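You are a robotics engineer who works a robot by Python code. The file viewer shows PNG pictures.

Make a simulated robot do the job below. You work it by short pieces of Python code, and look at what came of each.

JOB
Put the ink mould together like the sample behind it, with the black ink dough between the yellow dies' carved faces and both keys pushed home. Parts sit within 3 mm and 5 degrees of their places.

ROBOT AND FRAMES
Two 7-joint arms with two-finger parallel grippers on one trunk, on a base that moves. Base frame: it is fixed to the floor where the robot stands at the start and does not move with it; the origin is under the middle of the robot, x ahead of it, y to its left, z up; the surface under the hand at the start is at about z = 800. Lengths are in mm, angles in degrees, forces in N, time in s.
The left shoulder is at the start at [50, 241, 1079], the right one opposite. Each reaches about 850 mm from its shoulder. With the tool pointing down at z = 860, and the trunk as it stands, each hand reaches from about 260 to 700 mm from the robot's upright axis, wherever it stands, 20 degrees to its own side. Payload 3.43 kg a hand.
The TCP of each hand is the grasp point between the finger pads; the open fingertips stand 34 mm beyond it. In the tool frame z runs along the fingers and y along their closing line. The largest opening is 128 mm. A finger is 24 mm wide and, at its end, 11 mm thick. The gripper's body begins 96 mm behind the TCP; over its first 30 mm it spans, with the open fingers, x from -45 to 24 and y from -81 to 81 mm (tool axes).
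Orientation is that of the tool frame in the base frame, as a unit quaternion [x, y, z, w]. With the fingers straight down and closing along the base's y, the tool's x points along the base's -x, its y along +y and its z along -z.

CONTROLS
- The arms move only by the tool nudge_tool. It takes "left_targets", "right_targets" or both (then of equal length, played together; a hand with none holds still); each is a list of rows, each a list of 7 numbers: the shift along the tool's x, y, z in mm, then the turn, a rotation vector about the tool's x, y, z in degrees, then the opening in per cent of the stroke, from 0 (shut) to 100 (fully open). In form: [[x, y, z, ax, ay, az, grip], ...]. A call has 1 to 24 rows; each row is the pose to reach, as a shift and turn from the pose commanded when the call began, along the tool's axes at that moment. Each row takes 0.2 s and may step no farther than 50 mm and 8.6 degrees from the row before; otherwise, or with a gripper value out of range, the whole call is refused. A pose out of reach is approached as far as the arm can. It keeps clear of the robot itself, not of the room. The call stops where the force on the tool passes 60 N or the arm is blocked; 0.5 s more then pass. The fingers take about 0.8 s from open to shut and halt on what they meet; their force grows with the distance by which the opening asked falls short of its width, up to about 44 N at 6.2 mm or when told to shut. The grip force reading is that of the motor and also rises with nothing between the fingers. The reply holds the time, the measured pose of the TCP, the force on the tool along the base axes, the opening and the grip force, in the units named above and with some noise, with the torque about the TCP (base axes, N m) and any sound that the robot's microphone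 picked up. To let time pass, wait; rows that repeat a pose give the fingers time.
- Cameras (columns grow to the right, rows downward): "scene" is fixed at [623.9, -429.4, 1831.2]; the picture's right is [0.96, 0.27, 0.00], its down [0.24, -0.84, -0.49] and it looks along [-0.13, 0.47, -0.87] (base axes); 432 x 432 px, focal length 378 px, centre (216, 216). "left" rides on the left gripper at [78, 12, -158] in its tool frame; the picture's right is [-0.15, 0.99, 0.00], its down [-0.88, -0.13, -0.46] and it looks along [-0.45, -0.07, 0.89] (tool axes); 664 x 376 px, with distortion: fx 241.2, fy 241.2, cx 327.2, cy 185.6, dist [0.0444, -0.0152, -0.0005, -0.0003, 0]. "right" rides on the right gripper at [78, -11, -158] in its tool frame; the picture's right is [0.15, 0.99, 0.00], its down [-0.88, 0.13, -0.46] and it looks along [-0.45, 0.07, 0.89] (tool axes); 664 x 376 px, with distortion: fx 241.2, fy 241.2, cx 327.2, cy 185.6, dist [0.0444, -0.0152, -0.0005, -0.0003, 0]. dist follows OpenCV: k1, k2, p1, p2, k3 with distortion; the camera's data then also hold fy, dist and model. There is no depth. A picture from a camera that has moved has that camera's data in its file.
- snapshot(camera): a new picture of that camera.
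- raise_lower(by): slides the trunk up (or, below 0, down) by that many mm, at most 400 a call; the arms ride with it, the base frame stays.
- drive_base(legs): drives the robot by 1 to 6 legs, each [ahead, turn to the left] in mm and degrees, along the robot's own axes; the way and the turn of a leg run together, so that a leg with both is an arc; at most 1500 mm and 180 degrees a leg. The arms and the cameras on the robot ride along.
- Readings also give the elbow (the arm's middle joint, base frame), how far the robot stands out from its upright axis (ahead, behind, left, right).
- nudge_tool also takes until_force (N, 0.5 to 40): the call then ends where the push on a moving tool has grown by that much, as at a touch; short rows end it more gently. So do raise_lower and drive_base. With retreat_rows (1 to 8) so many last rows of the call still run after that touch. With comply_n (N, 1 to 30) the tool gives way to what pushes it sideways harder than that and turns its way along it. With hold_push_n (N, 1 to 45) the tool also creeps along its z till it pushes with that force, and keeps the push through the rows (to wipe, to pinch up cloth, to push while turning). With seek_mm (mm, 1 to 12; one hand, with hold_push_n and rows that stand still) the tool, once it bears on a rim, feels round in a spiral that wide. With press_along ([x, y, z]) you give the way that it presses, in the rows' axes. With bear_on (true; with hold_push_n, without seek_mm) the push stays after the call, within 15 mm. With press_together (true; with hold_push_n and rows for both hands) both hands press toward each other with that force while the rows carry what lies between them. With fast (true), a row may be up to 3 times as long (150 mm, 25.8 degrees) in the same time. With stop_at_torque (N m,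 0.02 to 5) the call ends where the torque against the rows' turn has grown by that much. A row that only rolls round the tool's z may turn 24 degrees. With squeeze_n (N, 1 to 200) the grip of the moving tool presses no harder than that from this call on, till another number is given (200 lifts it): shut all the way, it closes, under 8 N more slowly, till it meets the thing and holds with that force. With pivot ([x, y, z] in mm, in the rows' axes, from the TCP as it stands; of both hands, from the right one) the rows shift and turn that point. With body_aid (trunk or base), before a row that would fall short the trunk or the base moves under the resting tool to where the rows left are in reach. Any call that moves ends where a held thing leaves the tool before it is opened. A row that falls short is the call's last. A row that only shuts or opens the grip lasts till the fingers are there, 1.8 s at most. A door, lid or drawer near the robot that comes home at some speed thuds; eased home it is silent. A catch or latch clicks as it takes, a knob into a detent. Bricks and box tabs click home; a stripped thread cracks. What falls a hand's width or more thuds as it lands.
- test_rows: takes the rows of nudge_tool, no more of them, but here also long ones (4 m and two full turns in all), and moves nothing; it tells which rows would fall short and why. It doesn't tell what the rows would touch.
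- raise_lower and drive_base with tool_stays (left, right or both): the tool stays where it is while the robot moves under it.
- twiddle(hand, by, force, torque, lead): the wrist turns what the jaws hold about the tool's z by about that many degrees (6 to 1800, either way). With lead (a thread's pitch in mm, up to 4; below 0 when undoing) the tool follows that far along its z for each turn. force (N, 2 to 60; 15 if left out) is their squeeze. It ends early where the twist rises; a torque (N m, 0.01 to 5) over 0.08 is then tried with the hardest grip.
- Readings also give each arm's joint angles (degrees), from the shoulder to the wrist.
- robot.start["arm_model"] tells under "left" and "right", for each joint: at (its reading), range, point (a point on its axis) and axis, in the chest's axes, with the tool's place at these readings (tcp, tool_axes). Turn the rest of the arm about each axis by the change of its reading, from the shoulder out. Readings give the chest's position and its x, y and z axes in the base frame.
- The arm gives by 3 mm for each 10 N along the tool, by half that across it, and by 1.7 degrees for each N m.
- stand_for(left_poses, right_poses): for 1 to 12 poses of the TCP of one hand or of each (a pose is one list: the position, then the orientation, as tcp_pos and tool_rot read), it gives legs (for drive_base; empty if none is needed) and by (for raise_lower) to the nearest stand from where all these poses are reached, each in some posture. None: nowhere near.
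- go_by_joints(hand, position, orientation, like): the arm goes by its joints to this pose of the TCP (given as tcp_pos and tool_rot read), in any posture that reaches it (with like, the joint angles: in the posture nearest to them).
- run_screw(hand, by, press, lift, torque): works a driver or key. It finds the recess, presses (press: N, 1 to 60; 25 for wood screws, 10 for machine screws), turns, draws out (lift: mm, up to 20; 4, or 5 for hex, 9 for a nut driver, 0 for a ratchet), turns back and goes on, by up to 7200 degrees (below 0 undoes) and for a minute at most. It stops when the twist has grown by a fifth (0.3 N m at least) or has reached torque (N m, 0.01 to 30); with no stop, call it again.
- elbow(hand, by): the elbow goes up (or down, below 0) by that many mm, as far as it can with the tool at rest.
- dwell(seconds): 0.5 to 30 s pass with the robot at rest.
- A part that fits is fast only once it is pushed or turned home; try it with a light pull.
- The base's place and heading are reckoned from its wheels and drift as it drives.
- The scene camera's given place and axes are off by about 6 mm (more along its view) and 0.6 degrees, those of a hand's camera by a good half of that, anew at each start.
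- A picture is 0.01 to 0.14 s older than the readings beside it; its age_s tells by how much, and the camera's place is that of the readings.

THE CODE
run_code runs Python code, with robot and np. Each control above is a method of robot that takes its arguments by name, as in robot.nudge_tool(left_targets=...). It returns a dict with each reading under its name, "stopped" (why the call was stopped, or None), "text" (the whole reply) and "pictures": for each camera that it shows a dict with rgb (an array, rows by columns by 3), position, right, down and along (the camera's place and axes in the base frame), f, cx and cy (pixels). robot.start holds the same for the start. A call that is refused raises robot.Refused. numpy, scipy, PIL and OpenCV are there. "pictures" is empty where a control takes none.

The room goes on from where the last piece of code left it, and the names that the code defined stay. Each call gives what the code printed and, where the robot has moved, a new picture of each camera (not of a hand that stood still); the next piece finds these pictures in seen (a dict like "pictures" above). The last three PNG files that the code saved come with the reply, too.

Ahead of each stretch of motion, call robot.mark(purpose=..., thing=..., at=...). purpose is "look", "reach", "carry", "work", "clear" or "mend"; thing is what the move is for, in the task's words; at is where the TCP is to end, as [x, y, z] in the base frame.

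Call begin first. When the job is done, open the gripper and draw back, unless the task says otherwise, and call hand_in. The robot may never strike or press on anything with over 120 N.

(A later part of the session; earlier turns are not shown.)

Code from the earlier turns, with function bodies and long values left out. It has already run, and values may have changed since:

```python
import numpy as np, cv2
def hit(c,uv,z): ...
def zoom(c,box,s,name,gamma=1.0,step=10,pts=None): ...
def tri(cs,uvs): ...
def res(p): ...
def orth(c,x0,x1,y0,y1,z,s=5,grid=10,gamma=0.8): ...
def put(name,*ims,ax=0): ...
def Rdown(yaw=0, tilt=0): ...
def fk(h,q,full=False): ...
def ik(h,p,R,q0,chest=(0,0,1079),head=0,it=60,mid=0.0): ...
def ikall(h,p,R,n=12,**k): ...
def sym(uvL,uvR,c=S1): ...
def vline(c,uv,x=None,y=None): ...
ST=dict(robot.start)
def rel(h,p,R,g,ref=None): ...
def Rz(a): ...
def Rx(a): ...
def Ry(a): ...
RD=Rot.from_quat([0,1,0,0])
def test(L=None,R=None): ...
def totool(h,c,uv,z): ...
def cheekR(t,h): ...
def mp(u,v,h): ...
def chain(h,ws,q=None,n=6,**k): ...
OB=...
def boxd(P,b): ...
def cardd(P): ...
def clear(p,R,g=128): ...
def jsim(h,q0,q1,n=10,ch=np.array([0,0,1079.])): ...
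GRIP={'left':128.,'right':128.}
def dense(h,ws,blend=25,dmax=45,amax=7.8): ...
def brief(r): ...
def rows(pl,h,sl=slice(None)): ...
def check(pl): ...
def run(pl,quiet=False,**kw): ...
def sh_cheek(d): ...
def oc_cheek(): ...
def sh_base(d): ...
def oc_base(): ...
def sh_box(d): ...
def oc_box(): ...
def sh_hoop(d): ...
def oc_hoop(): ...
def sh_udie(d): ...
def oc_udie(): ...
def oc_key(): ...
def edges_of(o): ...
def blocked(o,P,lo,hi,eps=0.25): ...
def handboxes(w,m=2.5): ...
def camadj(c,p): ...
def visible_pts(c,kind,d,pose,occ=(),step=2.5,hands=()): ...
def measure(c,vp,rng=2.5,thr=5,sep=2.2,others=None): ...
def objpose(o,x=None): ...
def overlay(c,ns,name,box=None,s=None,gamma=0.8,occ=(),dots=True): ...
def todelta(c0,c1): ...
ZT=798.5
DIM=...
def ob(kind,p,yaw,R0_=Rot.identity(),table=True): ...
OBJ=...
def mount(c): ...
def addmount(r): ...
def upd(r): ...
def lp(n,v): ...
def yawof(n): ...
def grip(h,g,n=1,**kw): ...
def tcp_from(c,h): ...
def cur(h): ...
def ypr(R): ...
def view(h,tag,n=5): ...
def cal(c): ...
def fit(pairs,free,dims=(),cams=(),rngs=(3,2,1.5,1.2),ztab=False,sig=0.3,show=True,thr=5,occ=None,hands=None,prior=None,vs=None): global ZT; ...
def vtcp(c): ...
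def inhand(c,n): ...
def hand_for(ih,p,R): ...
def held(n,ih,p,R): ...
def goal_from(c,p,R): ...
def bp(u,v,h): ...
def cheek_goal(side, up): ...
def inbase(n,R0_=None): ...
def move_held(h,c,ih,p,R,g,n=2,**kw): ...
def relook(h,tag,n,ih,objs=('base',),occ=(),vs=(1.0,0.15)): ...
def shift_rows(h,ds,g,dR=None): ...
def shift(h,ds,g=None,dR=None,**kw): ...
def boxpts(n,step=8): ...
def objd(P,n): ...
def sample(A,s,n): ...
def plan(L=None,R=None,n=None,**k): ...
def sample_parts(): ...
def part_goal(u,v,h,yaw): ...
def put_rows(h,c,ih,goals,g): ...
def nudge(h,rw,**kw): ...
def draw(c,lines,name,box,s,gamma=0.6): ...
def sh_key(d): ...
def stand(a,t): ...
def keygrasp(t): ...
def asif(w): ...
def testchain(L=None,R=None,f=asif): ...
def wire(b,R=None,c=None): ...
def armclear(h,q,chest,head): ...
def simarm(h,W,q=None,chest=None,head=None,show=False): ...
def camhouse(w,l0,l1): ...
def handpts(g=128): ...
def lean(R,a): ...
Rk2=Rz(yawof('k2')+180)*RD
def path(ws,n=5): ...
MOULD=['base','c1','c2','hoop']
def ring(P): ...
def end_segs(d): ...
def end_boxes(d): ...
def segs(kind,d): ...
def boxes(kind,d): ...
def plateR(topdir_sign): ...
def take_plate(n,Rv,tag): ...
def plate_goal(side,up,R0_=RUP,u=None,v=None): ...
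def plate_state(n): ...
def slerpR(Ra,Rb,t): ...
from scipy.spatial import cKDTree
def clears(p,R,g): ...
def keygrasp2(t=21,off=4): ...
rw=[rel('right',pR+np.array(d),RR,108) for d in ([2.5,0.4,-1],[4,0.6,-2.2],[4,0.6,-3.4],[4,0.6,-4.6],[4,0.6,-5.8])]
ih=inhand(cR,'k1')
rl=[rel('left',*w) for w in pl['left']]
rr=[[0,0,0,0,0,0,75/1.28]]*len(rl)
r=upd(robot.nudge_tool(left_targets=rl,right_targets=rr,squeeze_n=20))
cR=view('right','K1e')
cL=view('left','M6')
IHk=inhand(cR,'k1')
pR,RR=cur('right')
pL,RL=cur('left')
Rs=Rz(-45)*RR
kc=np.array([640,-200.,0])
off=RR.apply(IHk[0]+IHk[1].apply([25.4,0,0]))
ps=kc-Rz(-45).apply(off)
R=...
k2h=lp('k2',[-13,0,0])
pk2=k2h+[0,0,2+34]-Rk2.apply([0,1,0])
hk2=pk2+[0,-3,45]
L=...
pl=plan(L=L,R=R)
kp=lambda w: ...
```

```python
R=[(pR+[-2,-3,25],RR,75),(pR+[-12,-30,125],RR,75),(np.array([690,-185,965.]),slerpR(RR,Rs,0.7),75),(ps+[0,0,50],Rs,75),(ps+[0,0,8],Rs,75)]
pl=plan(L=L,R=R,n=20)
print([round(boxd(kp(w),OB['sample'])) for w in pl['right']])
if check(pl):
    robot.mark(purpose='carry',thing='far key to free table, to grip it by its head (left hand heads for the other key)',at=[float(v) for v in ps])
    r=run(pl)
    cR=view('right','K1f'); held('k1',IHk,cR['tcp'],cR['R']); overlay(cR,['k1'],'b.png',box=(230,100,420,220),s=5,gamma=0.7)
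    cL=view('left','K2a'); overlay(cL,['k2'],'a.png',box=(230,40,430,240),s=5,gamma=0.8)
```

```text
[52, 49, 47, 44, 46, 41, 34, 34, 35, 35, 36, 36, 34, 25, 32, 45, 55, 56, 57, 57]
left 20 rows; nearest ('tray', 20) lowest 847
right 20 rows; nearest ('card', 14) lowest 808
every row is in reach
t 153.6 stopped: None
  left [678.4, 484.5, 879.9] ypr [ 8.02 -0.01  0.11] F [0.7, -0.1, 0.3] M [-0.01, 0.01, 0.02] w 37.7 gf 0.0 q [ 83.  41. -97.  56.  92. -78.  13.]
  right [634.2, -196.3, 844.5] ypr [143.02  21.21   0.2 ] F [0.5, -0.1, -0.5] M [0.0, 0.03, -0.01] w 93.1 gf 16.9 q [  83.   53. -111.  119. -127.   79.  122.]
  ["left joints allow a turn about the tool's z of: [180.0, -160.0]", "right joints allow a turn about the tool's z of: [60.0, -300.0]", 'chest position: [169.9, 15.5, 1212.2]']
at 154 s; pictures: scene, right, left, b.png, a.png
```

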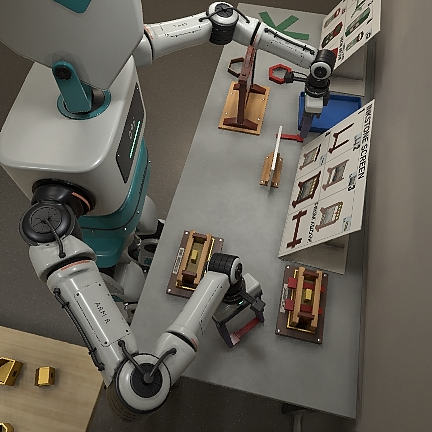

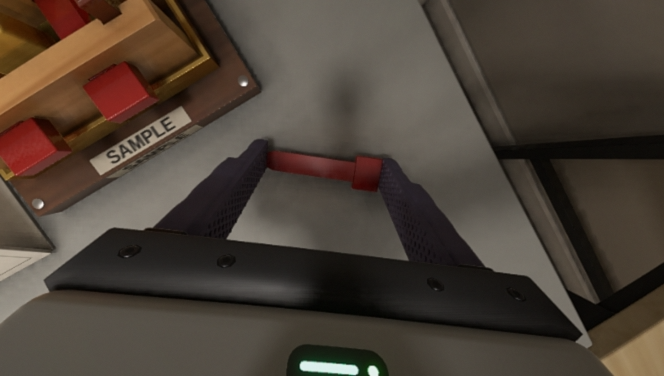

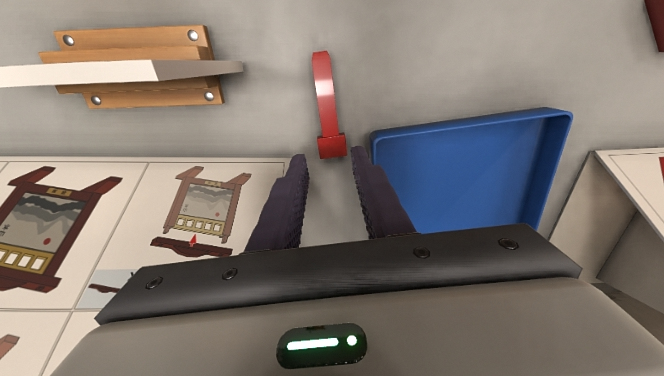

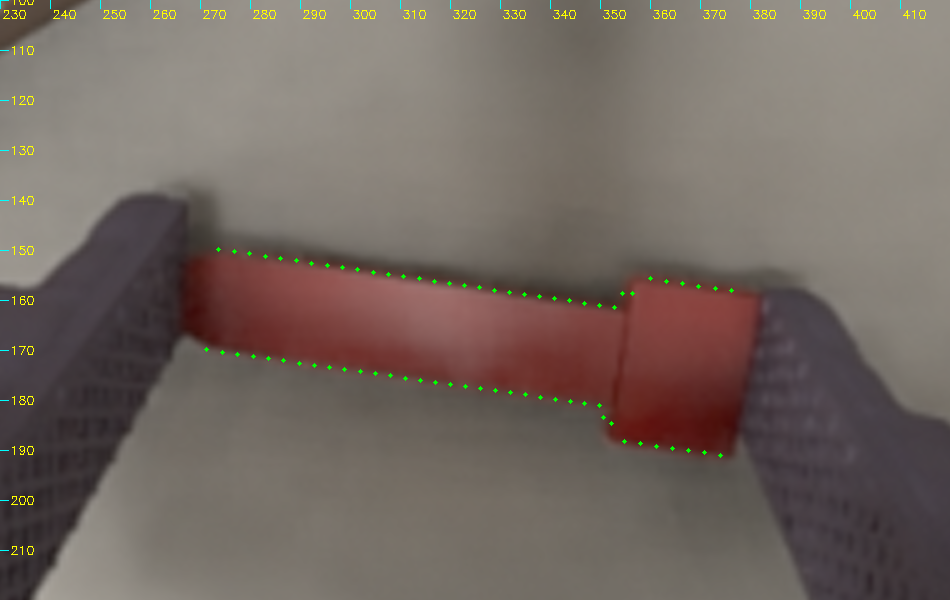

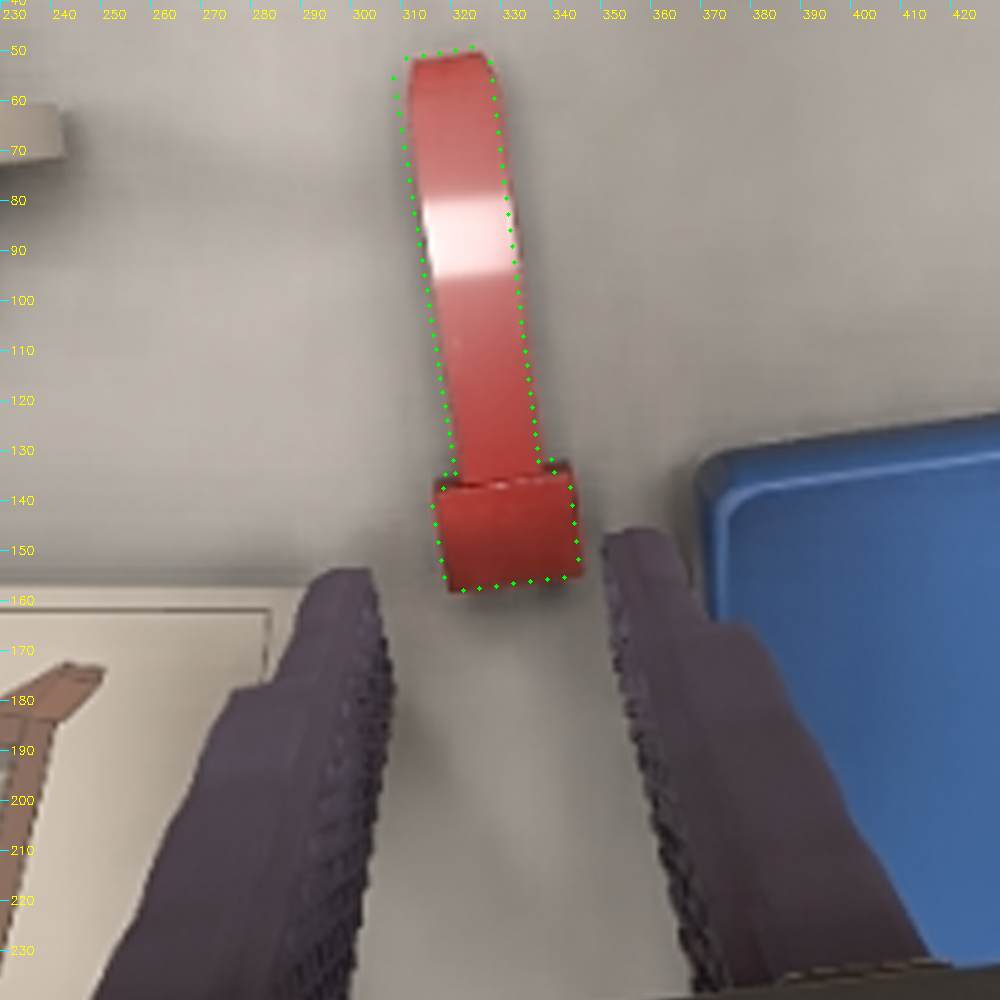

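```python
zoom(cR,(0,20,200,220),5,'a.png',gamma=0.6,step=10)
_=fit([(cL,['k2'])],{},vs=(2,0.4),rngs=(3,2,1.2))
for nm,px,z in [('card edge',(250,157),ZT+2),('card edge',(288,158),ZT+2),('card line corner',(284,162),ZT+4),('tray rim',(371,140),829),('tray rim',(372,160),829),('tray rim',(385,130),829)]:
    print(nm,hit(cL,px,z))
print(lp('k2',[-21.5,13.6,0]),lp('k2',[-21.5,-13.6,0]),lp('k2',[0,13.6,0]),lp('k2',[0,-13.6,0]))
print([k for k in OBJ])
cS=view('scene','S10'); zoom(cS,(260,95,340,165),12,'b.png',gamma=0.8)
```

```text
K2a/k2:97,0.30
  K2a tcp shift [ 0.32 -0.59  0.55] turn [-0.06  0.57  0.37]
card edge [688.16 404.76 801.77]
card edge [689.39 444.   801.77]
card line corner [693.04 439.82 803.77]
tray rim [662.61 524.11 829.  ]
tray rim [681.62 526.55 829.  ]
tray rim [653.79 535.61 829.  ]
[688.87 475.78 799.77] [685.13 502.72 799.77] [667.57 472.82 799.77] [663.83 499.76 799.77]
['base', 'c1', 'c2', 'hoop', 'e1', 'e2', 'ldie', 'c1_0', 'c1_h', 'c1_7', 'c2_0', 'ldie_0', 'sbase', 'sc1', 'sc2', 'shoop', 'ldie_h', 'hoop_0', 'dough', 'k1', 'k2', 'udie', 'dough_0', 'e2_0']
at 154 s; pictures: a.png, b.png
```

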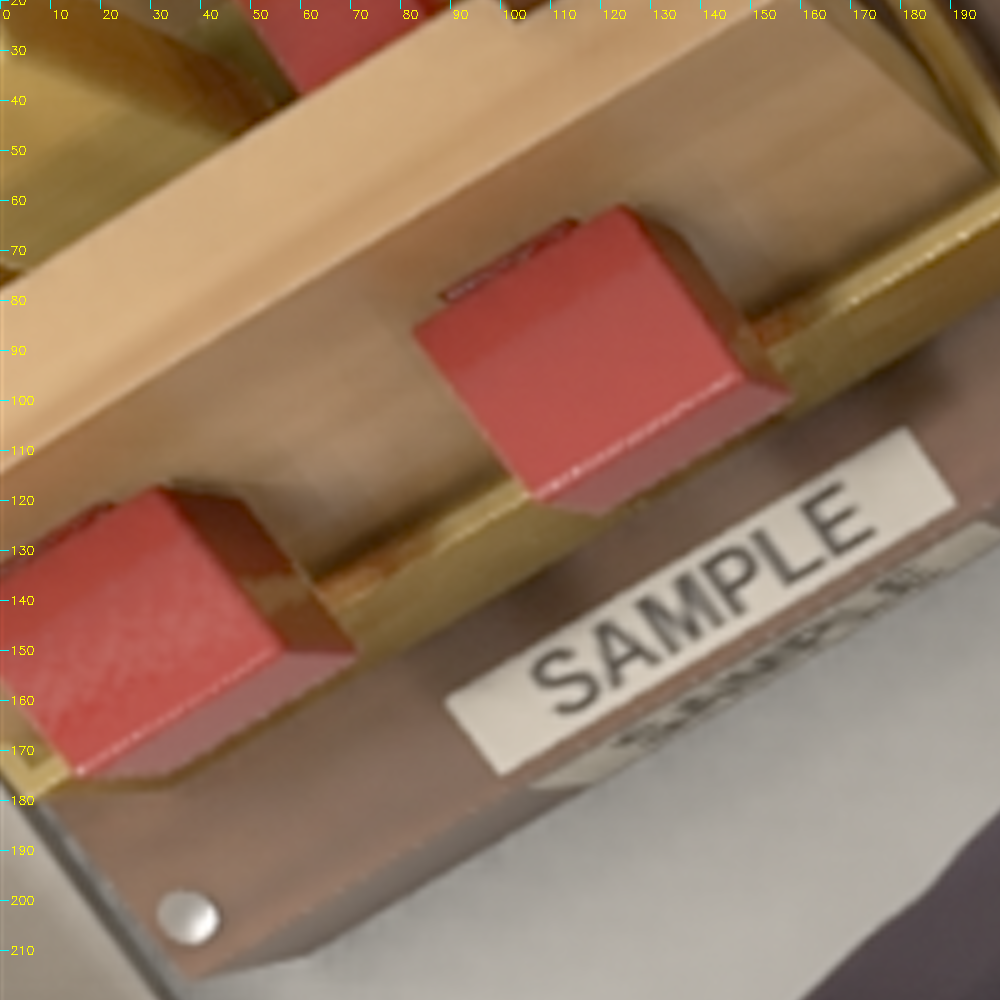

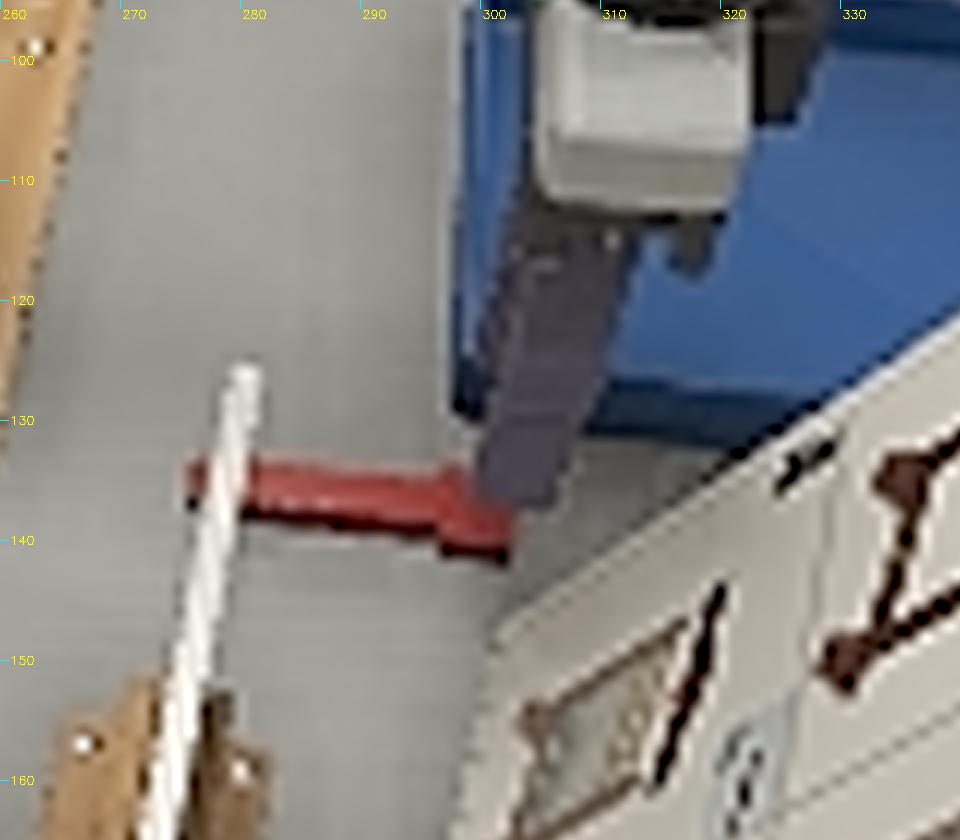

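```python
import copy
cQ=view('right','K1g')
_=fit([(cQ,['sbase','sc1','shoop'])],{},vs=(3,0.4),rngs=(5,3,2,1.2),occ=['sc2'])
sb=OBJ['sbase']; sp=lambda u,v,h: sb['R'].apply([u,v,h])+sb['p']
sinv=lambda P: sb['R'].inv().apply(P-sb['p'])
print('sc1',sinv(OBJ['sc1']['p']),'sc2',sinv(OBJ['sc2']['p']),DIM['cheek'])
for n,v in (('sk1',-30),('sk2',30)):
    OBJ[n]={'kind':'key','p':sp(-30,v,38.5),'R':sb['R'],'R0':sb['R'],'table':False}
overlay(cQ,['sbase','sc1','shoop','sk1','sk2'],'a.png',box=(0,20,270,230),s=4,gamma=0.7,occ=['sc2'])
```

```text
K1g/sbase:204,0.26 K1g/sc1:116,0.28 K1g/shoop:187,0.18
  K1g tcp shift [2.   2.22 0.89] turn [-0.48  0.99 -0.05]
sc1 [-23.   0.   0.] sc2 [23. -0.  0.] {'L': np.float64(74.92170264075709), 'g1': np.float64(60.81211596858714), 'g0': np.float64(49.76842510385061), 'k1': np.float64(38.37291036464308), 'T': np.float64(29.913720090656437), 'k0': np.float64(21.533922385255348), 't': 6.9, 'gd': np.float64(4.064939715745669), 'Th': np.float64(12.084997249911547), 'h0': np.float64(37.74667683021796), 'h1': np.float64(49.09009698307701), 'H': np.float64(59.707259956910264)}
at 154 s; pictures: a.png
```

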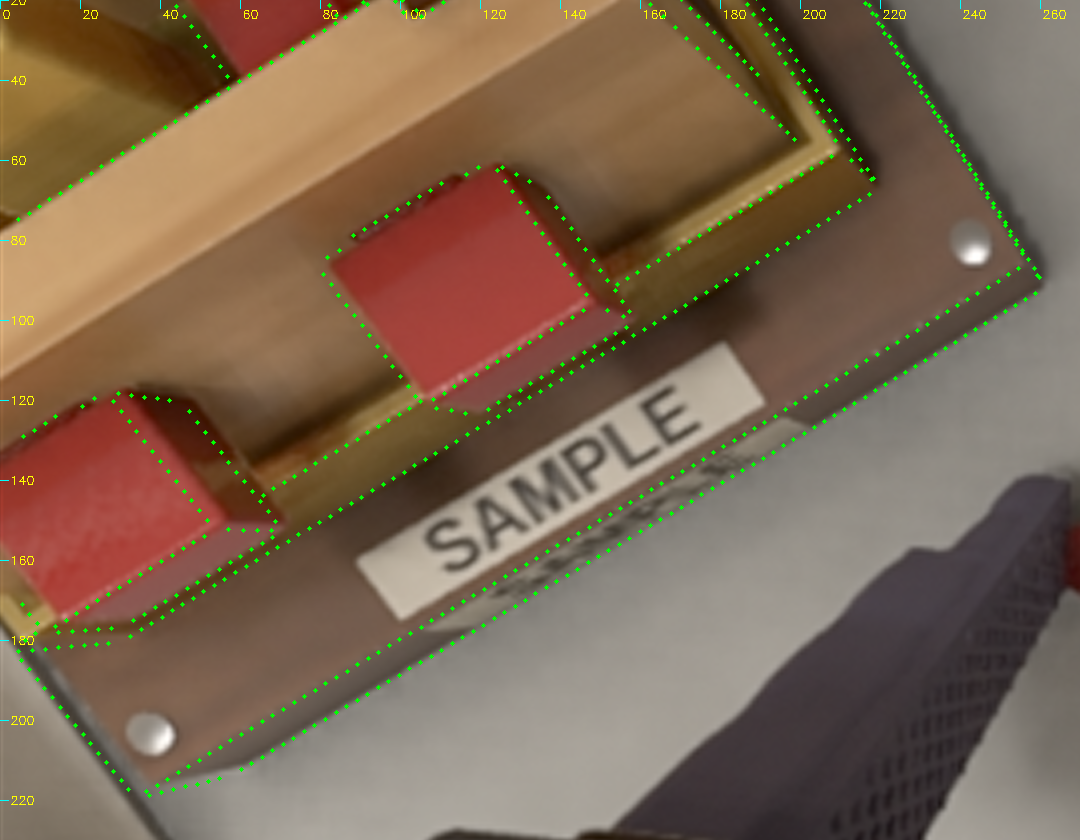

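```python
cL=view('left','K2b'); _=fit([(cL,['k2'])],{},vs=(2,0.15),rngs=(3,2,1.2))
o=OBJ['k2']; Rk2=o['R']*Rz(180)*RD
pk2=lp('k2',[-15,0,0])+[0,0,2+34]-Rk2.apply([0,1.0,0])+[0,-0.7,0]
g2,Rg2=goal_from(cL,pk2,Rk2); print(g2,ypr(Rg2))
pR,RR=cur('right')
plL=plan(L=[(g2+[0,0,25],Rg2,36),(g2,Rg2,36)],n=8,blend=8)
rl=[rel('left',*w) for w in plL['left']]; rl=rl+[rl[-1]]*(10-len(rl))
dz=[-0.5,-1.5,-2.5,-3.5,-4.5,-5.5,-6.5,-7.5,-8.5,-9.5]
rr=[rel('right',pR+[0,0,d],RR,75) for d in dz]
print(np.round(rl,1)); print(np.round(rr,1))
print(robot.test_rows(left_targets=rl,right_targets=rr)['text'])
print(pR,ST['right_tcp_pos'])
```

```text
K2b/k2:97,0.30
  K2b tcp shift [-0.32 -0.76  0.55] turn [-0.01  0.1   0.24]
[681.11 487.43 835.23] [ 7.66 -0.1   0.  ]
[[-0.5  0.6  4.6  0.  -0.   0.1 29.4]
 [-1.4  1.6 12.3  0.1 -0.   0.3 28.8]
 [-2.1  2.4 20.   0.1 -0.1  0.4 28.3]
 [-2.4  2.7 27.8  0.1 -0.1  0.4 28.1]
 [-2.4  2.7 35.6  0.1 -0.1  0.4 28.1]
 [-2.4  2.7 41.8  0.1 -0.1  0.4 28.1]
 [-2.4  2.7 45.3  0.1 -0.1  0.4 28.1]
 [-2.4  2.7 46.5  0.1 -0.1  0.4 28.1]
 [-2.4  2.7 46.5  0.1 -0.1  0.4 28.1]
 [-2.4  2.7 46.5  0.1 -0.1  0.4 28.1]]
[[-0.2 -0.   0.5  0.   0.   0.  58.6]
 [-0.5 -0.   1.4  0.   0.   0.  58.6]
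 [-0.9 -0.   2.3  0.   0.   0.  58.6]
 [-1.3 -0.   3.3  0.   0.   0.  58.6]
 [-1.6 -0.   4.2  0.   0.   0.  58.6]
 [-2.  -0.   5.1  0.   0.   0.  58.6]
 [-2.4 -0.   6.1  0.   0.   0.  58.6]
 [-2.7 -0.   7.   0.   0.   0.  58.6]
 [-3.1 -0.   7.9  0.   0.   0.  58.6]
 [-3.5 -0.   8.8  0.   0.   0.  58.6]]
every row is in reach
[ 633.31 -196.28  845.9 ] [634.2, -196.3, 844.5]
at 154 s; pictures: scene
```

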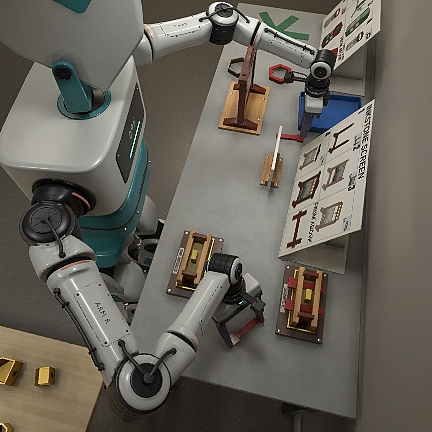

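```python
rl=np.array(rl); rl[:,2]*=45.7/46.5; rl=rl.tolist()
robot.mark(purpose='carry',thing='far key onto the table (left hand reaches the other key\'s head)',at=[float(v) for v in ps])
r=upd(robot.nudge_tool(left_targets=rl,right_targets=rr,until_force=4)); GRIP['left']=36; brief(r)
cL=view('left','K2c'); _=fit([(cL,['k2'])],{},vs=(2,0.3),rngs=(3,2,1.2))
ih=inhand(cL,'k2'); print('k2 in tool',ih[0],ih[1].as_matrix()[:,0])
overlay(cL,['k2'],'a.png',box=(260,30,400,200),s=5,gamma=0.8)
```

```text
t 156.3 stopped: None
  left [681.2, 488.2, 833.9] ypr [7.57 0.11 0.01] F [-0.9, 0.1, 0.9] M [-0.01, 0.03, 0.0] w 35.6 gf 0.1 q [ 78.  38. -96.  50.  91. -74.  10.]
  right [634.9, -196.7, 834.9] ypr [142.92  21.35   0.26] F [0.2, 0.1, 0.7] M [-0.01, -0.01, -0.02] w 93.1 gf 16.9 q [  82.   53. -112.  118. -128.   78.  122.]
  ["left joints allow a turn about the tool's z of: [180.0, -160.0]", "right joints allow a turn about the tool's z of: [60.0, -310.0]", 'chest position: [169.9, 15.6, 1212.2]']
K2c/k2:81,0.19
  K2c tcp shift [-0.64 -0.49  0.35] turn [-0.05  0.11  0.73]
k2 in tool [14.55  2.03 36.6 ] [1.   0.01 0.  ]
at 156 s; pictures: scene, right, left, a.png
```

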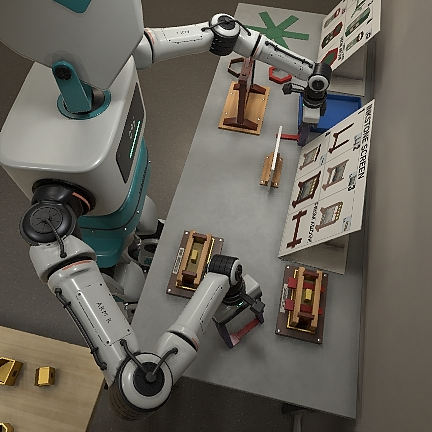

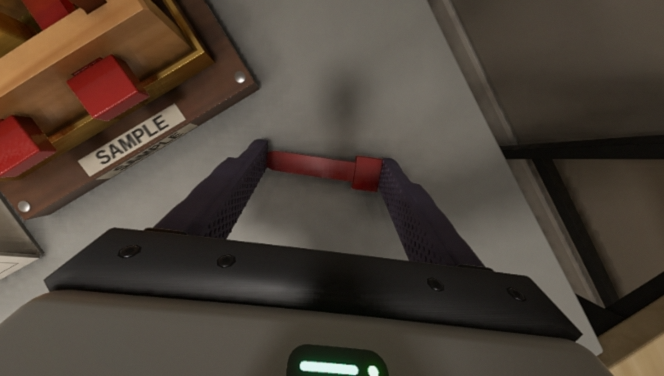

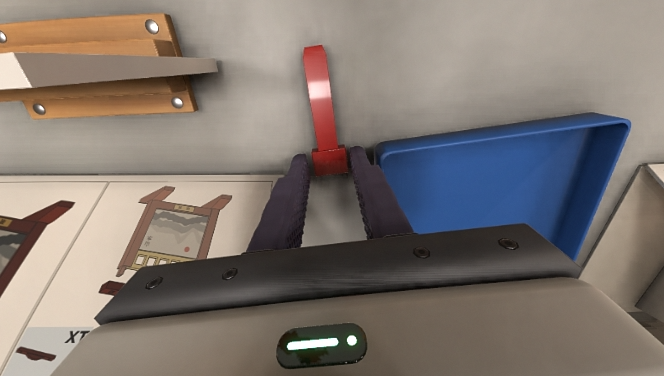

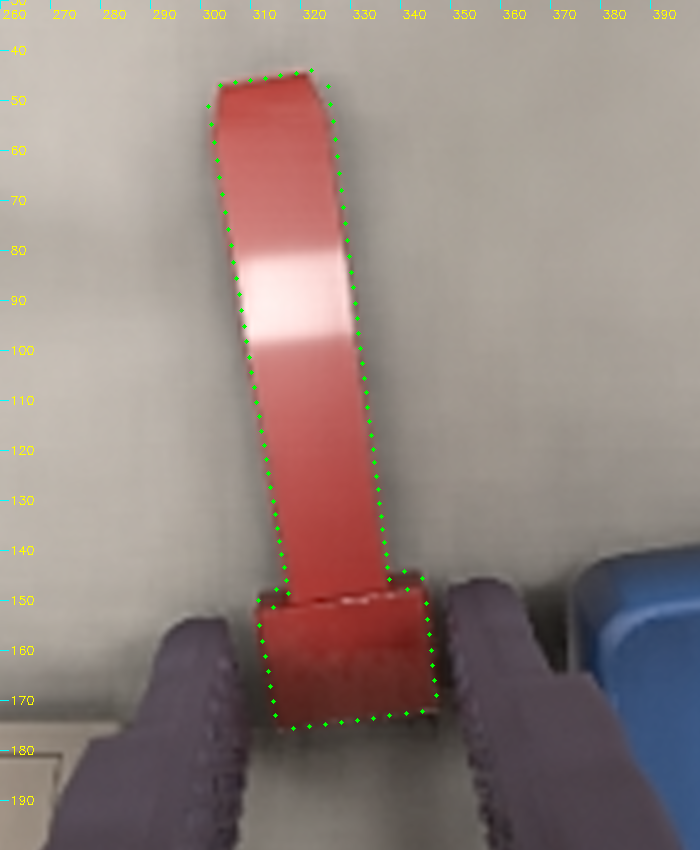

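```python
robot.mark(purpose='clear',thing='far key (left hand grips the other key)',at=[float(v) for v in cur('right')[0]])
r=upd(robot.nudge_tool(left_targets=[[0,0,0,0,0,0,15/1.28]],right_targets=[[0,0,0,0,0,0,106/1.28]],squeeze_n=200)); GRIP['left']=15; GRIP['right']=106; brief(r)
cL=view('left','K2d'); _=fit([(cL,['k2'])],{},vs=(2,0.6),rngs=(3,2,1.2))
IH2=inhand(cL,'k2'); print('k2 in tool',IH2[0],np.round(IH2[1].as_matrix(),3))
overlay(cL,['k2'],'a.png',box=(260,30,400,200),s=5,gamma=0.8)
cR=view('right','K1h'); held('k1',IHk,cR['tcp'],cR['R']); print(OBJ['k1']['p'],ypr(OBJ['k1']['R']*RD))
overlay(cR,['k1'],'b.png',box=(230,100,420,220),s=5,gamma=0.7)
```

```text
t 157.0 stopped: None
  left [681.2, 488.2, 833.9] ypr [7.57 0.11 0.01] F [1.4, 0.6, 0.7] M [0.03, -0.01, 0.01] w 26.6 gf 44.2 q [ 78.  38. -96.  50.  91. -74.  10.]
  right [634.8, -196.6, 834.9] ypr [143.01  21.32   0.16] F [0.2, 0.6, -0.3] M [0.02, -0.02, 0.01] w 106.0 gf 0.0 q [  82.   53. -112.  118. -128.   78.  122.]
  ["left joints allow a turn about the tool's z of: [180.0, -160.0]", "right joints allow a turn about the tool's z of: [60.0, -310.0]", 'chest position: [169.9, 15.6, 1212.2]']
K2d/k2:64,0.20
  K2d tcp shift [-0.63  0.69  0.26] turn [-0.1   0.16  1.4 ]
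k2 in tool [14.69  1.08 36.53] [[ 1.    0.02  0.01]
 [ 0.02 -1.    0.  ]
 [ 0.01 -0.   -1.  ]]
[ 624.81 -220.94  799.03] [52.79  0.95  0.09]
at 157 s; pictures: scene, right, left, a.png, b.png
```

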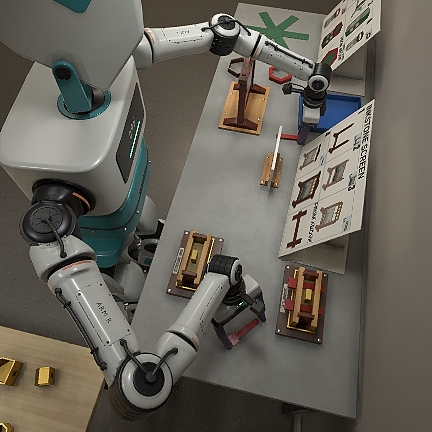

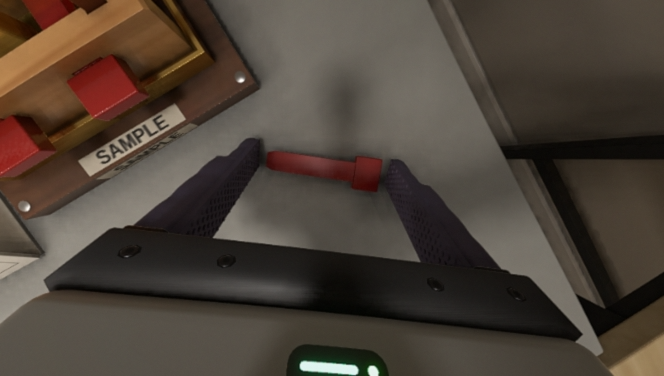

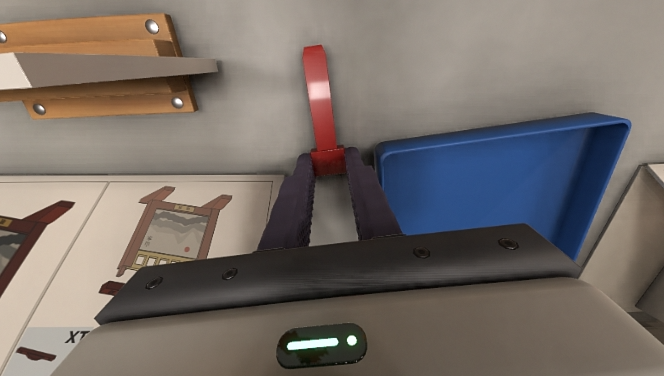

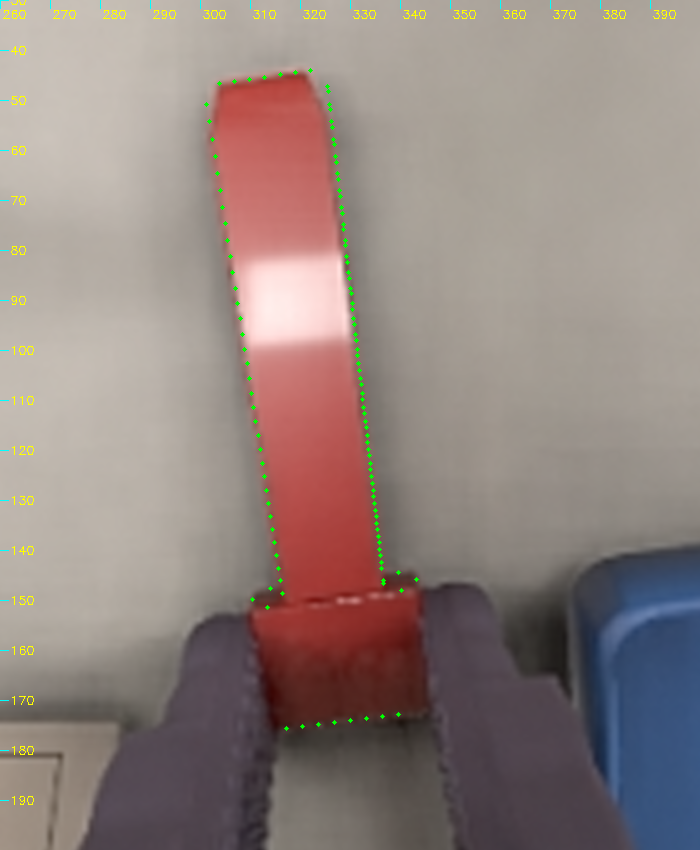

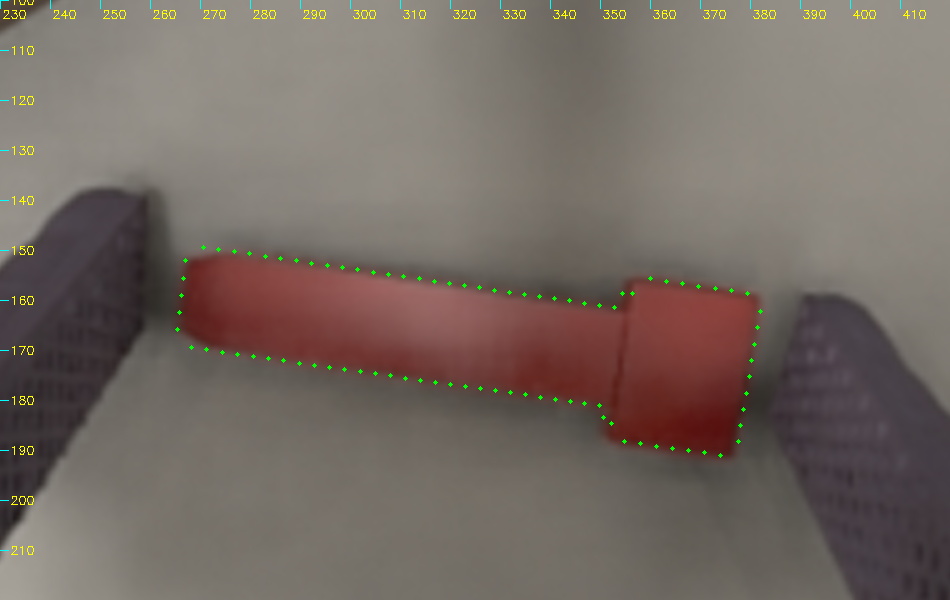

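```python
o=OBJ['k1']; hd=np.degrees(np.arctan2(*o['R'].apply([1,0,0])[[1,0]])); o['R']=Rz(hd); o['R0']=Rz(0); o['p'][2]=ZT; o['table']=True
Rk1=o['R']*Rz(180)*RD; pk1=lp('k1',[-15,0,0])+[0,0,2+34]-Rk1.apply([0,-0.2,0]); print(pk1,ypr(Rk1))
def key_goal(v,u,h=38.4): return bp(u,v,h),OBJ['base']['R']
IHk0=(np.array([15,-0.2,36.]),(Rz(180)*RD).inv())
for ch,hdg in (((0,0,1208),0),((21.7,-10.5,1208),9.9),((50,-5.5,1208),9.9),((0,0,1140),0)):
    print('chest',ch,hdg)
    for h,v,ih_,q0 in (('right',-30,IHk0,[90,50,-100,135,-100,80,100]),('left',30,IH2,[90,10,-95,120,100,-80,-80])):
        W=[hand_for(ih_,*key_goal(v,u))+(20,) for u in (-112,-112,-112,-90,-60,-30)]
        q=simarm(h,W[:3],q=q0,chest=ch,head=hdg); q=simarm(h,W[3:],q=q,chest=ch,head=hdg)
print(W[0][0])
```

```text
[ 615.9  -233.    835.77] [-127.21    0.      0.  ]
chest (0, 0, 1208) 0
right arm nearest ('sample', 379) ik error 0 end q [  86.   32. -102.  121. -100.   79.   88.] elbow [ 322. -390. 1186.]
right arm nearest ('sample', 303) ik error 0 end q [  87.   29. -101.  104.  -96.   79.   74.] elbow [ 331. -372. 1188.]
left arm nearest ('screen', 219) ik error 0 end q [  89.    7. -104.  105.   85.  -77.  -78.] elbow [ 360.  257. 1197.]
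left arm nearest ('screen', 217) ik error 0 end q [  88.    6. -102.   89.   88.  -77.  -94.] elbow [ 360.  256. 1195.]
chest (21.7, -10.5, 1208) 9.9
right arm nearest ('sample', 379) ik error 0 end q [  86.   42. -104.  133. -104.   80.  100.] elbow [ 385. -387. 1185.]
right arm nearest ('sample', 303) ik error 0 end q [  87.   41. -102.  117.  -99.   78.   85.] elbow [ 387. -384. 1191.]
left arm nearest ('screen', 224) ik error 0 end q [  88.   -2. -103.  102.   85.  -78.  -82.] elbow [ 339.  258. 1195.]
left arm nearest ('screen', 224) ik error 0 end q [  88.   -3. -102.   85.   88.  -78.  -98.] elbow [ 339.  252. 1192.]
chest (50, -5.5, 1208) 9.9
right arm nearest ('sample', 379) ik error 0 end q [  85.   42. -105.  138. -106.   81.  106.] elbow [ 413. -382. 1181.]
right arm nearest ('sample', 303) ik error 0 end q [  87.   43. -103.  123. -100.   79.   90.] elbow [ 411. -386. 1191.]
left arm nearest ('screen', 217) ik error 0 end q [  89.   -3. -104.  106.   85.  -77.  -76.] elbow [ 368.  256. 1196.]
left arm nearest ('screen', 214) ik error 0 end q [  88.   -3. -103.   90.   88.  -77.  -92.] elbow [ 368.  258. 1194.]
chest (0, 0, 1140) 0
right arm nearest ('sample', 379) ik error 0 end q [ 94.  33. -96. 123. -90.  85.  88.] elbow [ 320. -394. 1155.]
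right arm nearest ('sample', 303) ik error 0 end q [ 93.  30. -96. 106. -89.  85.  74.] elbow [ 329. -377. 1153.]
left arm nearest ('screen', 198) ik error 0 end q [ 95.   8. -97. 106.  93. -83. -78.] elbow [ 359.  263. 1166.]
left arm nearest ('screen', 195) ik error 0 end q [ 94.   7. -97.  91.  94. -83. -94.] elbow [ 359.  262. 1161.]
[336.79 -34.68 892.19]
at 157 s; pictures: none, as the robot has not moved
```

```python
OBJ['k2']['table']=False
pR,RR=cur('right'); pL,RL=cur('left')
R=[(pR+[0,0,24],RR,106),(pk1+[0,0,25],Rk1,44)]
RLm=Rz(-95)*RD
L=[(pL+[0,-2,45],RL,15),(np.array([672,470,1000.]),slerpR(RL,RLm,0.12),15),(np.array([540,260,1000.]),RLm,15)]
pl=plan(L=L,R=R); check(pl); simarm('left',pl['left']); simarm('right',pl['right'])
kp=lambda w,ih:(w[1].apply(ih[0]+ih[1].apply(np.array([[x,y,0] for x in (-21,0,25,50,72) for y in (-13,13)])))+w[0])
print([min((round(boxd(kp(w,IH2),b)),k) for k,b in OB.items()) for w in pl['left']])
print([(round(clear(*w)[2]),round(w[2])) for w in pl['right']])
Pm=np.vstack([boxpts(n) for n in MOULD]) if False else None
mb=([420,-150,800],[510,30,892]); print([round(boxd(w[1].apply(handpts(w[2]))+w[0],mb)) for w in pl['right']])
```

```text
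left 18 rows; nearest ('card', 10) lowest 827
right 18 rows; nearest ('sample', 45) lowest 820
every row is in reach
left arm nearest ('crest', 35) ik error 0 end q [ 95.  46. -91. 115.  94. -90. -36.] elbow [ 368.  506. 1232.]
right arm nearest ('sample', 131) ik error 0 end q [  94.   65. -117.  112.  -98.   68.    5.] elbow [ 453. -457. 1213.]
[(24, 'tray'), (47, 'tray'), (51, 'panel'), (55, 'panel'), (51, 'panel'), (42, 'panel'), (34, 'panel'), (34, 'panel'), (34, 'panel'), (33, 'panel'), (33, 'panel'), (34, 'panel'), (35, 'panel'), (40, 'panel'), (47, 'panel'), (51, 'panel'), (51, 'panel'), (51, 'panel')]
[(820, 105), (823, 101), (822, 97), (821, 93), (821, 89), (821, 85), (821, 81), (821, 77), (821, 73), (822, 69), (822, 65), (823, 62), (824, 58), (825, 54), (826, 50), (826, 46), (827, 45), (827, 44)]
[63, 73, 73, 76, 76, 74, 70, 66, 62, 60, 60, 63, 68, 75, 83, 88, 87, 87]
at 157 s; pictures: scene
```

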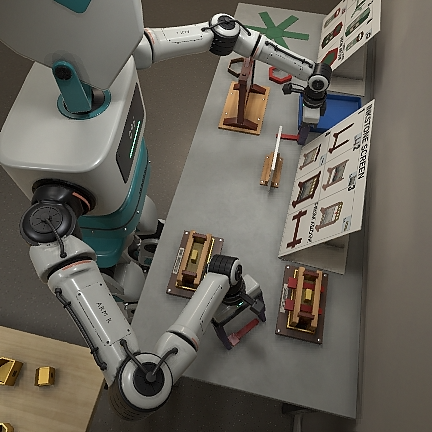

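```python
robot.mark(purpose='reach',thing='far key, by its head (left hand brings the other key)',at=[float(v) for v in pk1])
r=run(pl)
cR=view('right','K1i'); _=fit([(cR,['k1'])],{},vs=(2,0.4),rngs=(4,3,2,1.2))
overlay(cR,['k1'],'b.png',box=(270,30,400,200),s=5,gamma=0.7)
cL=view('left','K2e'); held('k2',IH2,cL['tcp'],cL['R']); overlay(cL,['k2'],'a.png',box=(260,30,400,200),s=5,gamma=0.8)
```

```text
t 161.6 stopped: None
  left [537.8, 261.6, 997.5] ypr [-95.11  -0.22   0.42] F [0.3, -0.5, -0.3] M [0.0, 0.02, 0.01] w 26.6 gf 44.5 q [ 95.  47. -92. 115.  94. -90. -36.]
  right [617.1, -232.6, 861.0] ypr [-127.28   -0.15   -0.2 ] F [0.4, -0.1, 0.0] M [0.0, -0.03, -0.03] w 44.3 gf 0.1 q [  94.   65. -117.  112.  -97.   68.    5.]
  ["left joints allow a turn about the tool's z of: [130.0, -210.0]", "right joints allow a turn about the tool's z of: [160.0, -170.0]", 'chest position: [169.9, 15.6, 1212.2]']
K1i/k1:74,0.14
  K1i tcp shift [-0.42 -0.27  0.25] turn [ 0.02  0.06 -0.21]
at 162 s; pictures: scene, right, left, b.png, a.png
```

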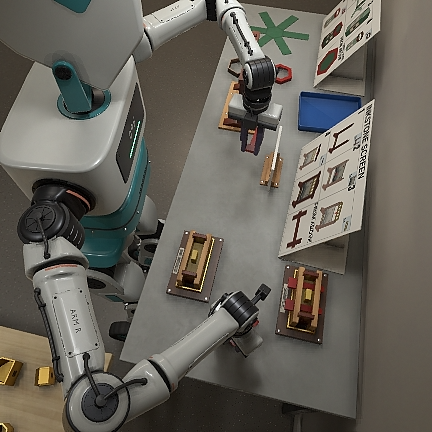

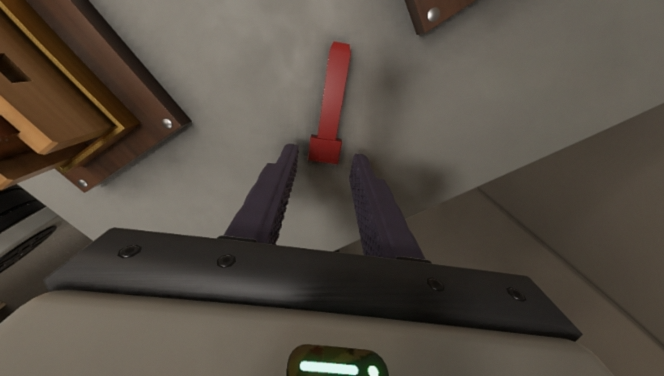

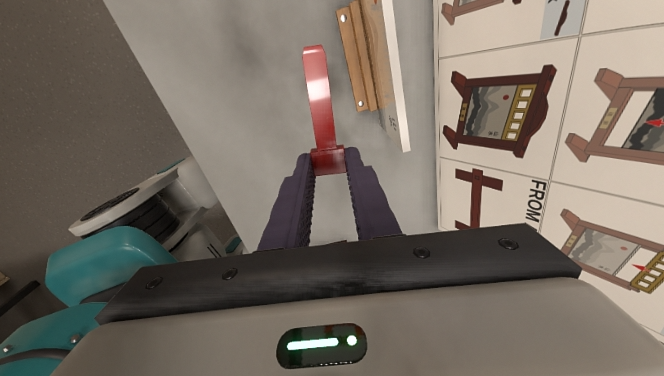

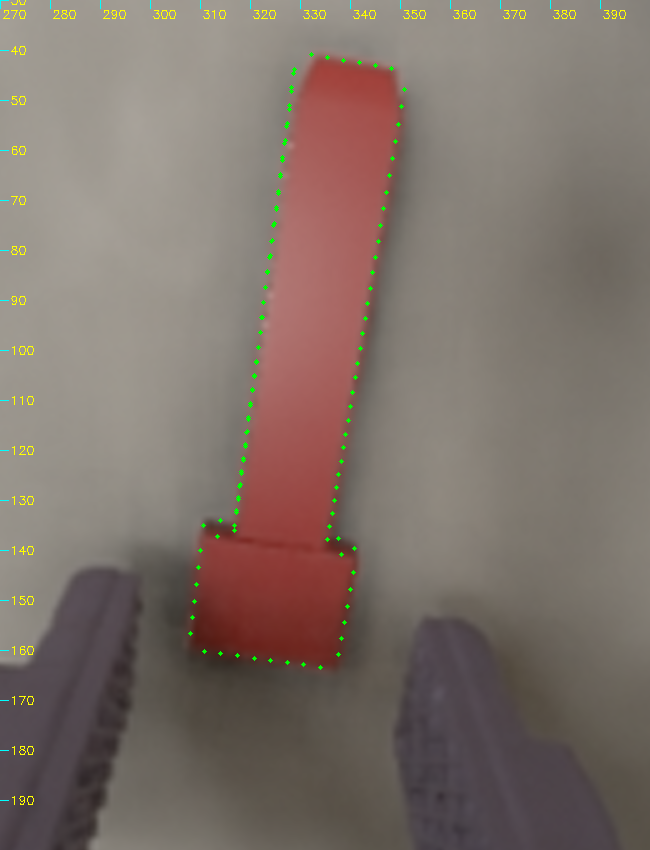

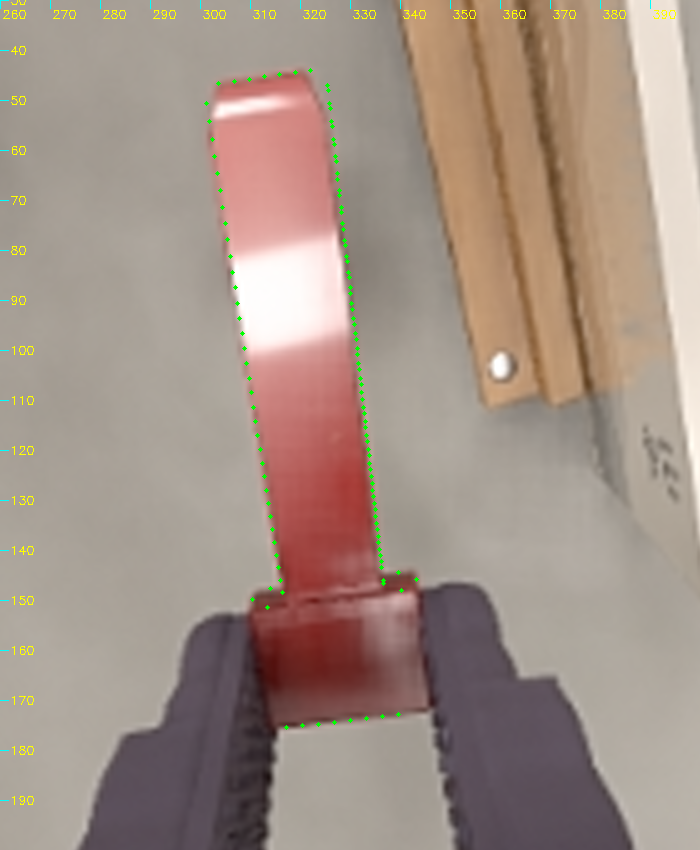

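```python
g1_,Rg1_=goal_from(cR,pk1,Rk1)
pl=plan(R=[(g1_,Rg1_,38)],n=4)
robot.mark(purpose='reach',thing='far key, by its head',at=[float(v) for v in g1_])
r=run(pl)
cR=view('right','K1j'); _=fit([(cR,['k1'])],{},vs=(2,0.4),rngs=(3,2,1.2)); ih=inhand(cR,'k1'); print(ih[0])
if abs(ih[0][0]-15)<2 and abs(ih[0][1])<3 and ih[0][2]<38.5 and abs(ST['right_wrist_force'][2])<3:
    r=grip('right',15)
    cR=view('right','K1k'); _=fit([(cR,['k1'])],{},vs=(2,0.6),rngs=(3,2,1.2)); IHk1=inhand(cR,'k1'); print(IHk1[0],np.round(IHk1[1].as_matrix(),3))
    overlay(cR,['k1'],'b.png',box=(270,30,400,200),s=5,gamma=0.7)
```

```text
t 162.7 stopped: None
  left [537.8, 261.7, 997.5] ypr [-95.11  -0.22   0.42] F [-0.6, 0.9, 0.5] M [-0.02, -0.01, -0.01] w 26.6 gf 43.8 q [ 95.  47. -92. 115.  94. -90. -36.]
  right [615.0, -234.8, 836.0] ypr [-127.02    0.26   -0.  ] F [0.2, 0.0, 0.4] M [0.03, -0.02, 0.03] w 38.5 gf 0.1 q [  91.   64. -118.  110. -100.   64.    6.]
  ["right joints allow a turn about the tool's z of: [160.0, -170.0]", 'chest position: [169.9, 15.6, 1212.2]']
K1j/k1:85,0.17
  K1j tcp shift [0.78 0.72 2.16] turn [ 0.04 -0.02  0.16]
[16.15 -0.35 36.9 ]
t 163.5 stopped: None
  left [537.8, 261.6, 997.5] ypr [-95.11  -0.22   0.42] F [0.2, 0.2, 0.2] M [-0.03, 0.0, -0.02] w 26.6 gf 44.2 q [ 95.  47. -92. 115.  94. -90. -36.]
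  right [616.6, -234.8, 834.1] ypr [-127.02    0.26   -0.  ] F [0.2, 0.1, -0.2] M [0.02, -0.03, -0.01] w 26.6 gf 44.0 q [  91.   64. -118.  110. -100.   64.    6.]
  ["right joints allow a turn about the tool's z of: [160.0, -170.0]", 'chest position: [169.9, 15.6, 1212.2]']
K1k/k1:68,0.08
  K1k tcp shift [0.89 1.33 0.74] turn [ 0.19  0.08 -0.23]
[15.51 -0.19 36.72] [[ 1.    0.    0.01]
 [ 0.   -1.   -0.  ]
 [ 0.01  0.   -1.  ]]
at 164 s; pictures: scene, right, b.png
```

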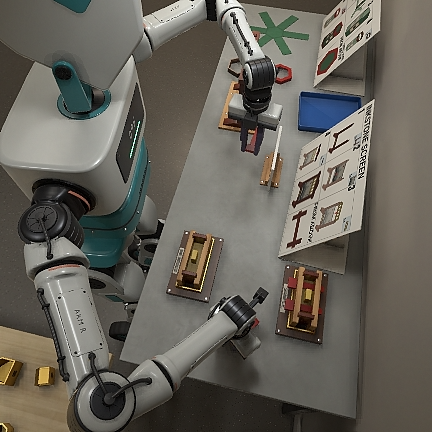

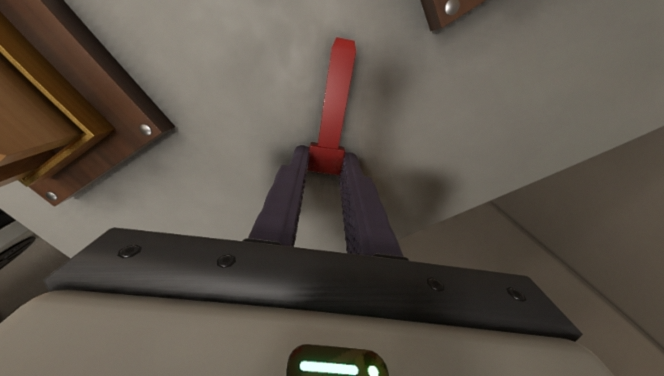

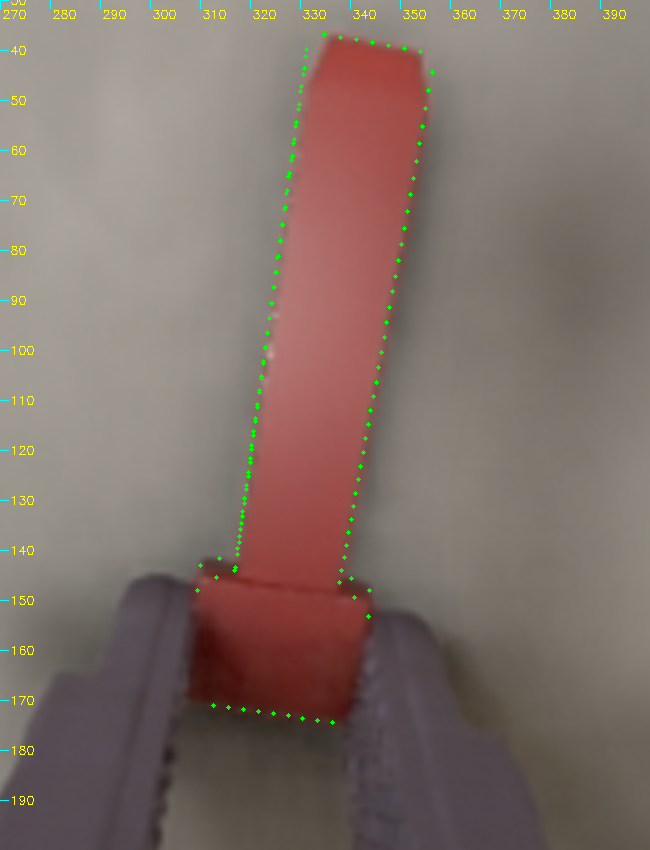

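```python
OBJ['k1']['table']=False
pR,RR=cur('right'); pL,RL=cur('left')
hdg=np.radians(9.9); back=np.array([-130*np.cos(hdg),-130*np.sin(hdg),0])
pr0,Rr0=hand_for(IHk1,*key_goal(-29.5,-112)); pl0,Rl0=hand_for(IH2,*key_goal(30.5,-112))
print(pr0,ypr(Rr0),pl0,ypr(Rl0))
wr=pr0-back; wr[2]=958
wl=np.array([465,180,945.])
R=[(pR+[0,0,50],RR,15),(np.array([570,-180,958.]),slerpR(RR,Rr0,0.5),15),(wr,Rr0,15)]
L=[(wl,Rl0,15)]
pl=plan(L=L,R=R); ok=check(pl); simarm('left',pl['left']); simarm('right',pl['right'])
print([round(boxd(np.vstack([kp(w,IHk1),w[1].apply(handpts(27))+w[0]]),mb)) for w in pl['right']])
print([min((round(boxd(kp(w,IH2),b)),k) for k,b in OB.items()) for w in pl['left']])
print([int(cKDTree(a[1].apply(handpts(a[2]))+a[0]).query(b[1].apply(handpts(b[2]))+b[0])[0].min()) for a,b in zip(pl['left'],pl['right'])])
print(ST['stands out'],ST['robot x, y, heading'])
```

```text
[338.47 -95.29 892.36] [-177.59    0.36   -0.16] [336.77 -34.19 892.19] [-176.58    0.34    0.02]
left 13 rows; nearest ('panel', 59) lowest 911
right 13 rows; nearest ('sample', 113) lowest 820
every row is in reach
left arm nearest ('crest', 104) ik error 0 end q [ 90.  37. -96. 129.  85. -85. -94.] elbow [ 405.  474. 1209.]
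right arm nearest ('sample', 129) ik error 0 end q [ 102.   41. -107.  140.  -91.   78.  104.] elbow [ 531. -360. 1259.]
[81, 102, 87, 76, 62, 53, 43, 33, 29, 29, 29, 29, 29]
[(49, 'panel'), (43, 'panel'), (38, 'panel'), (33, 'panel'), (30, 'panel'), (29, 'panel'), (29, 'panel'), (32, 'panel'), (41, 'panel'), (48, 'panel'), (57, 'panel'), (63, 'panel'), (65, 'panel')]
[345, 327, 308, 288, 261, 237, 212, 183, 156, 133, 109, 96, 91]
[474.0, 280.0, 512.0, 581.0] [167.7, 14.5, 10.3]
at 164 s; pictures: scene
```

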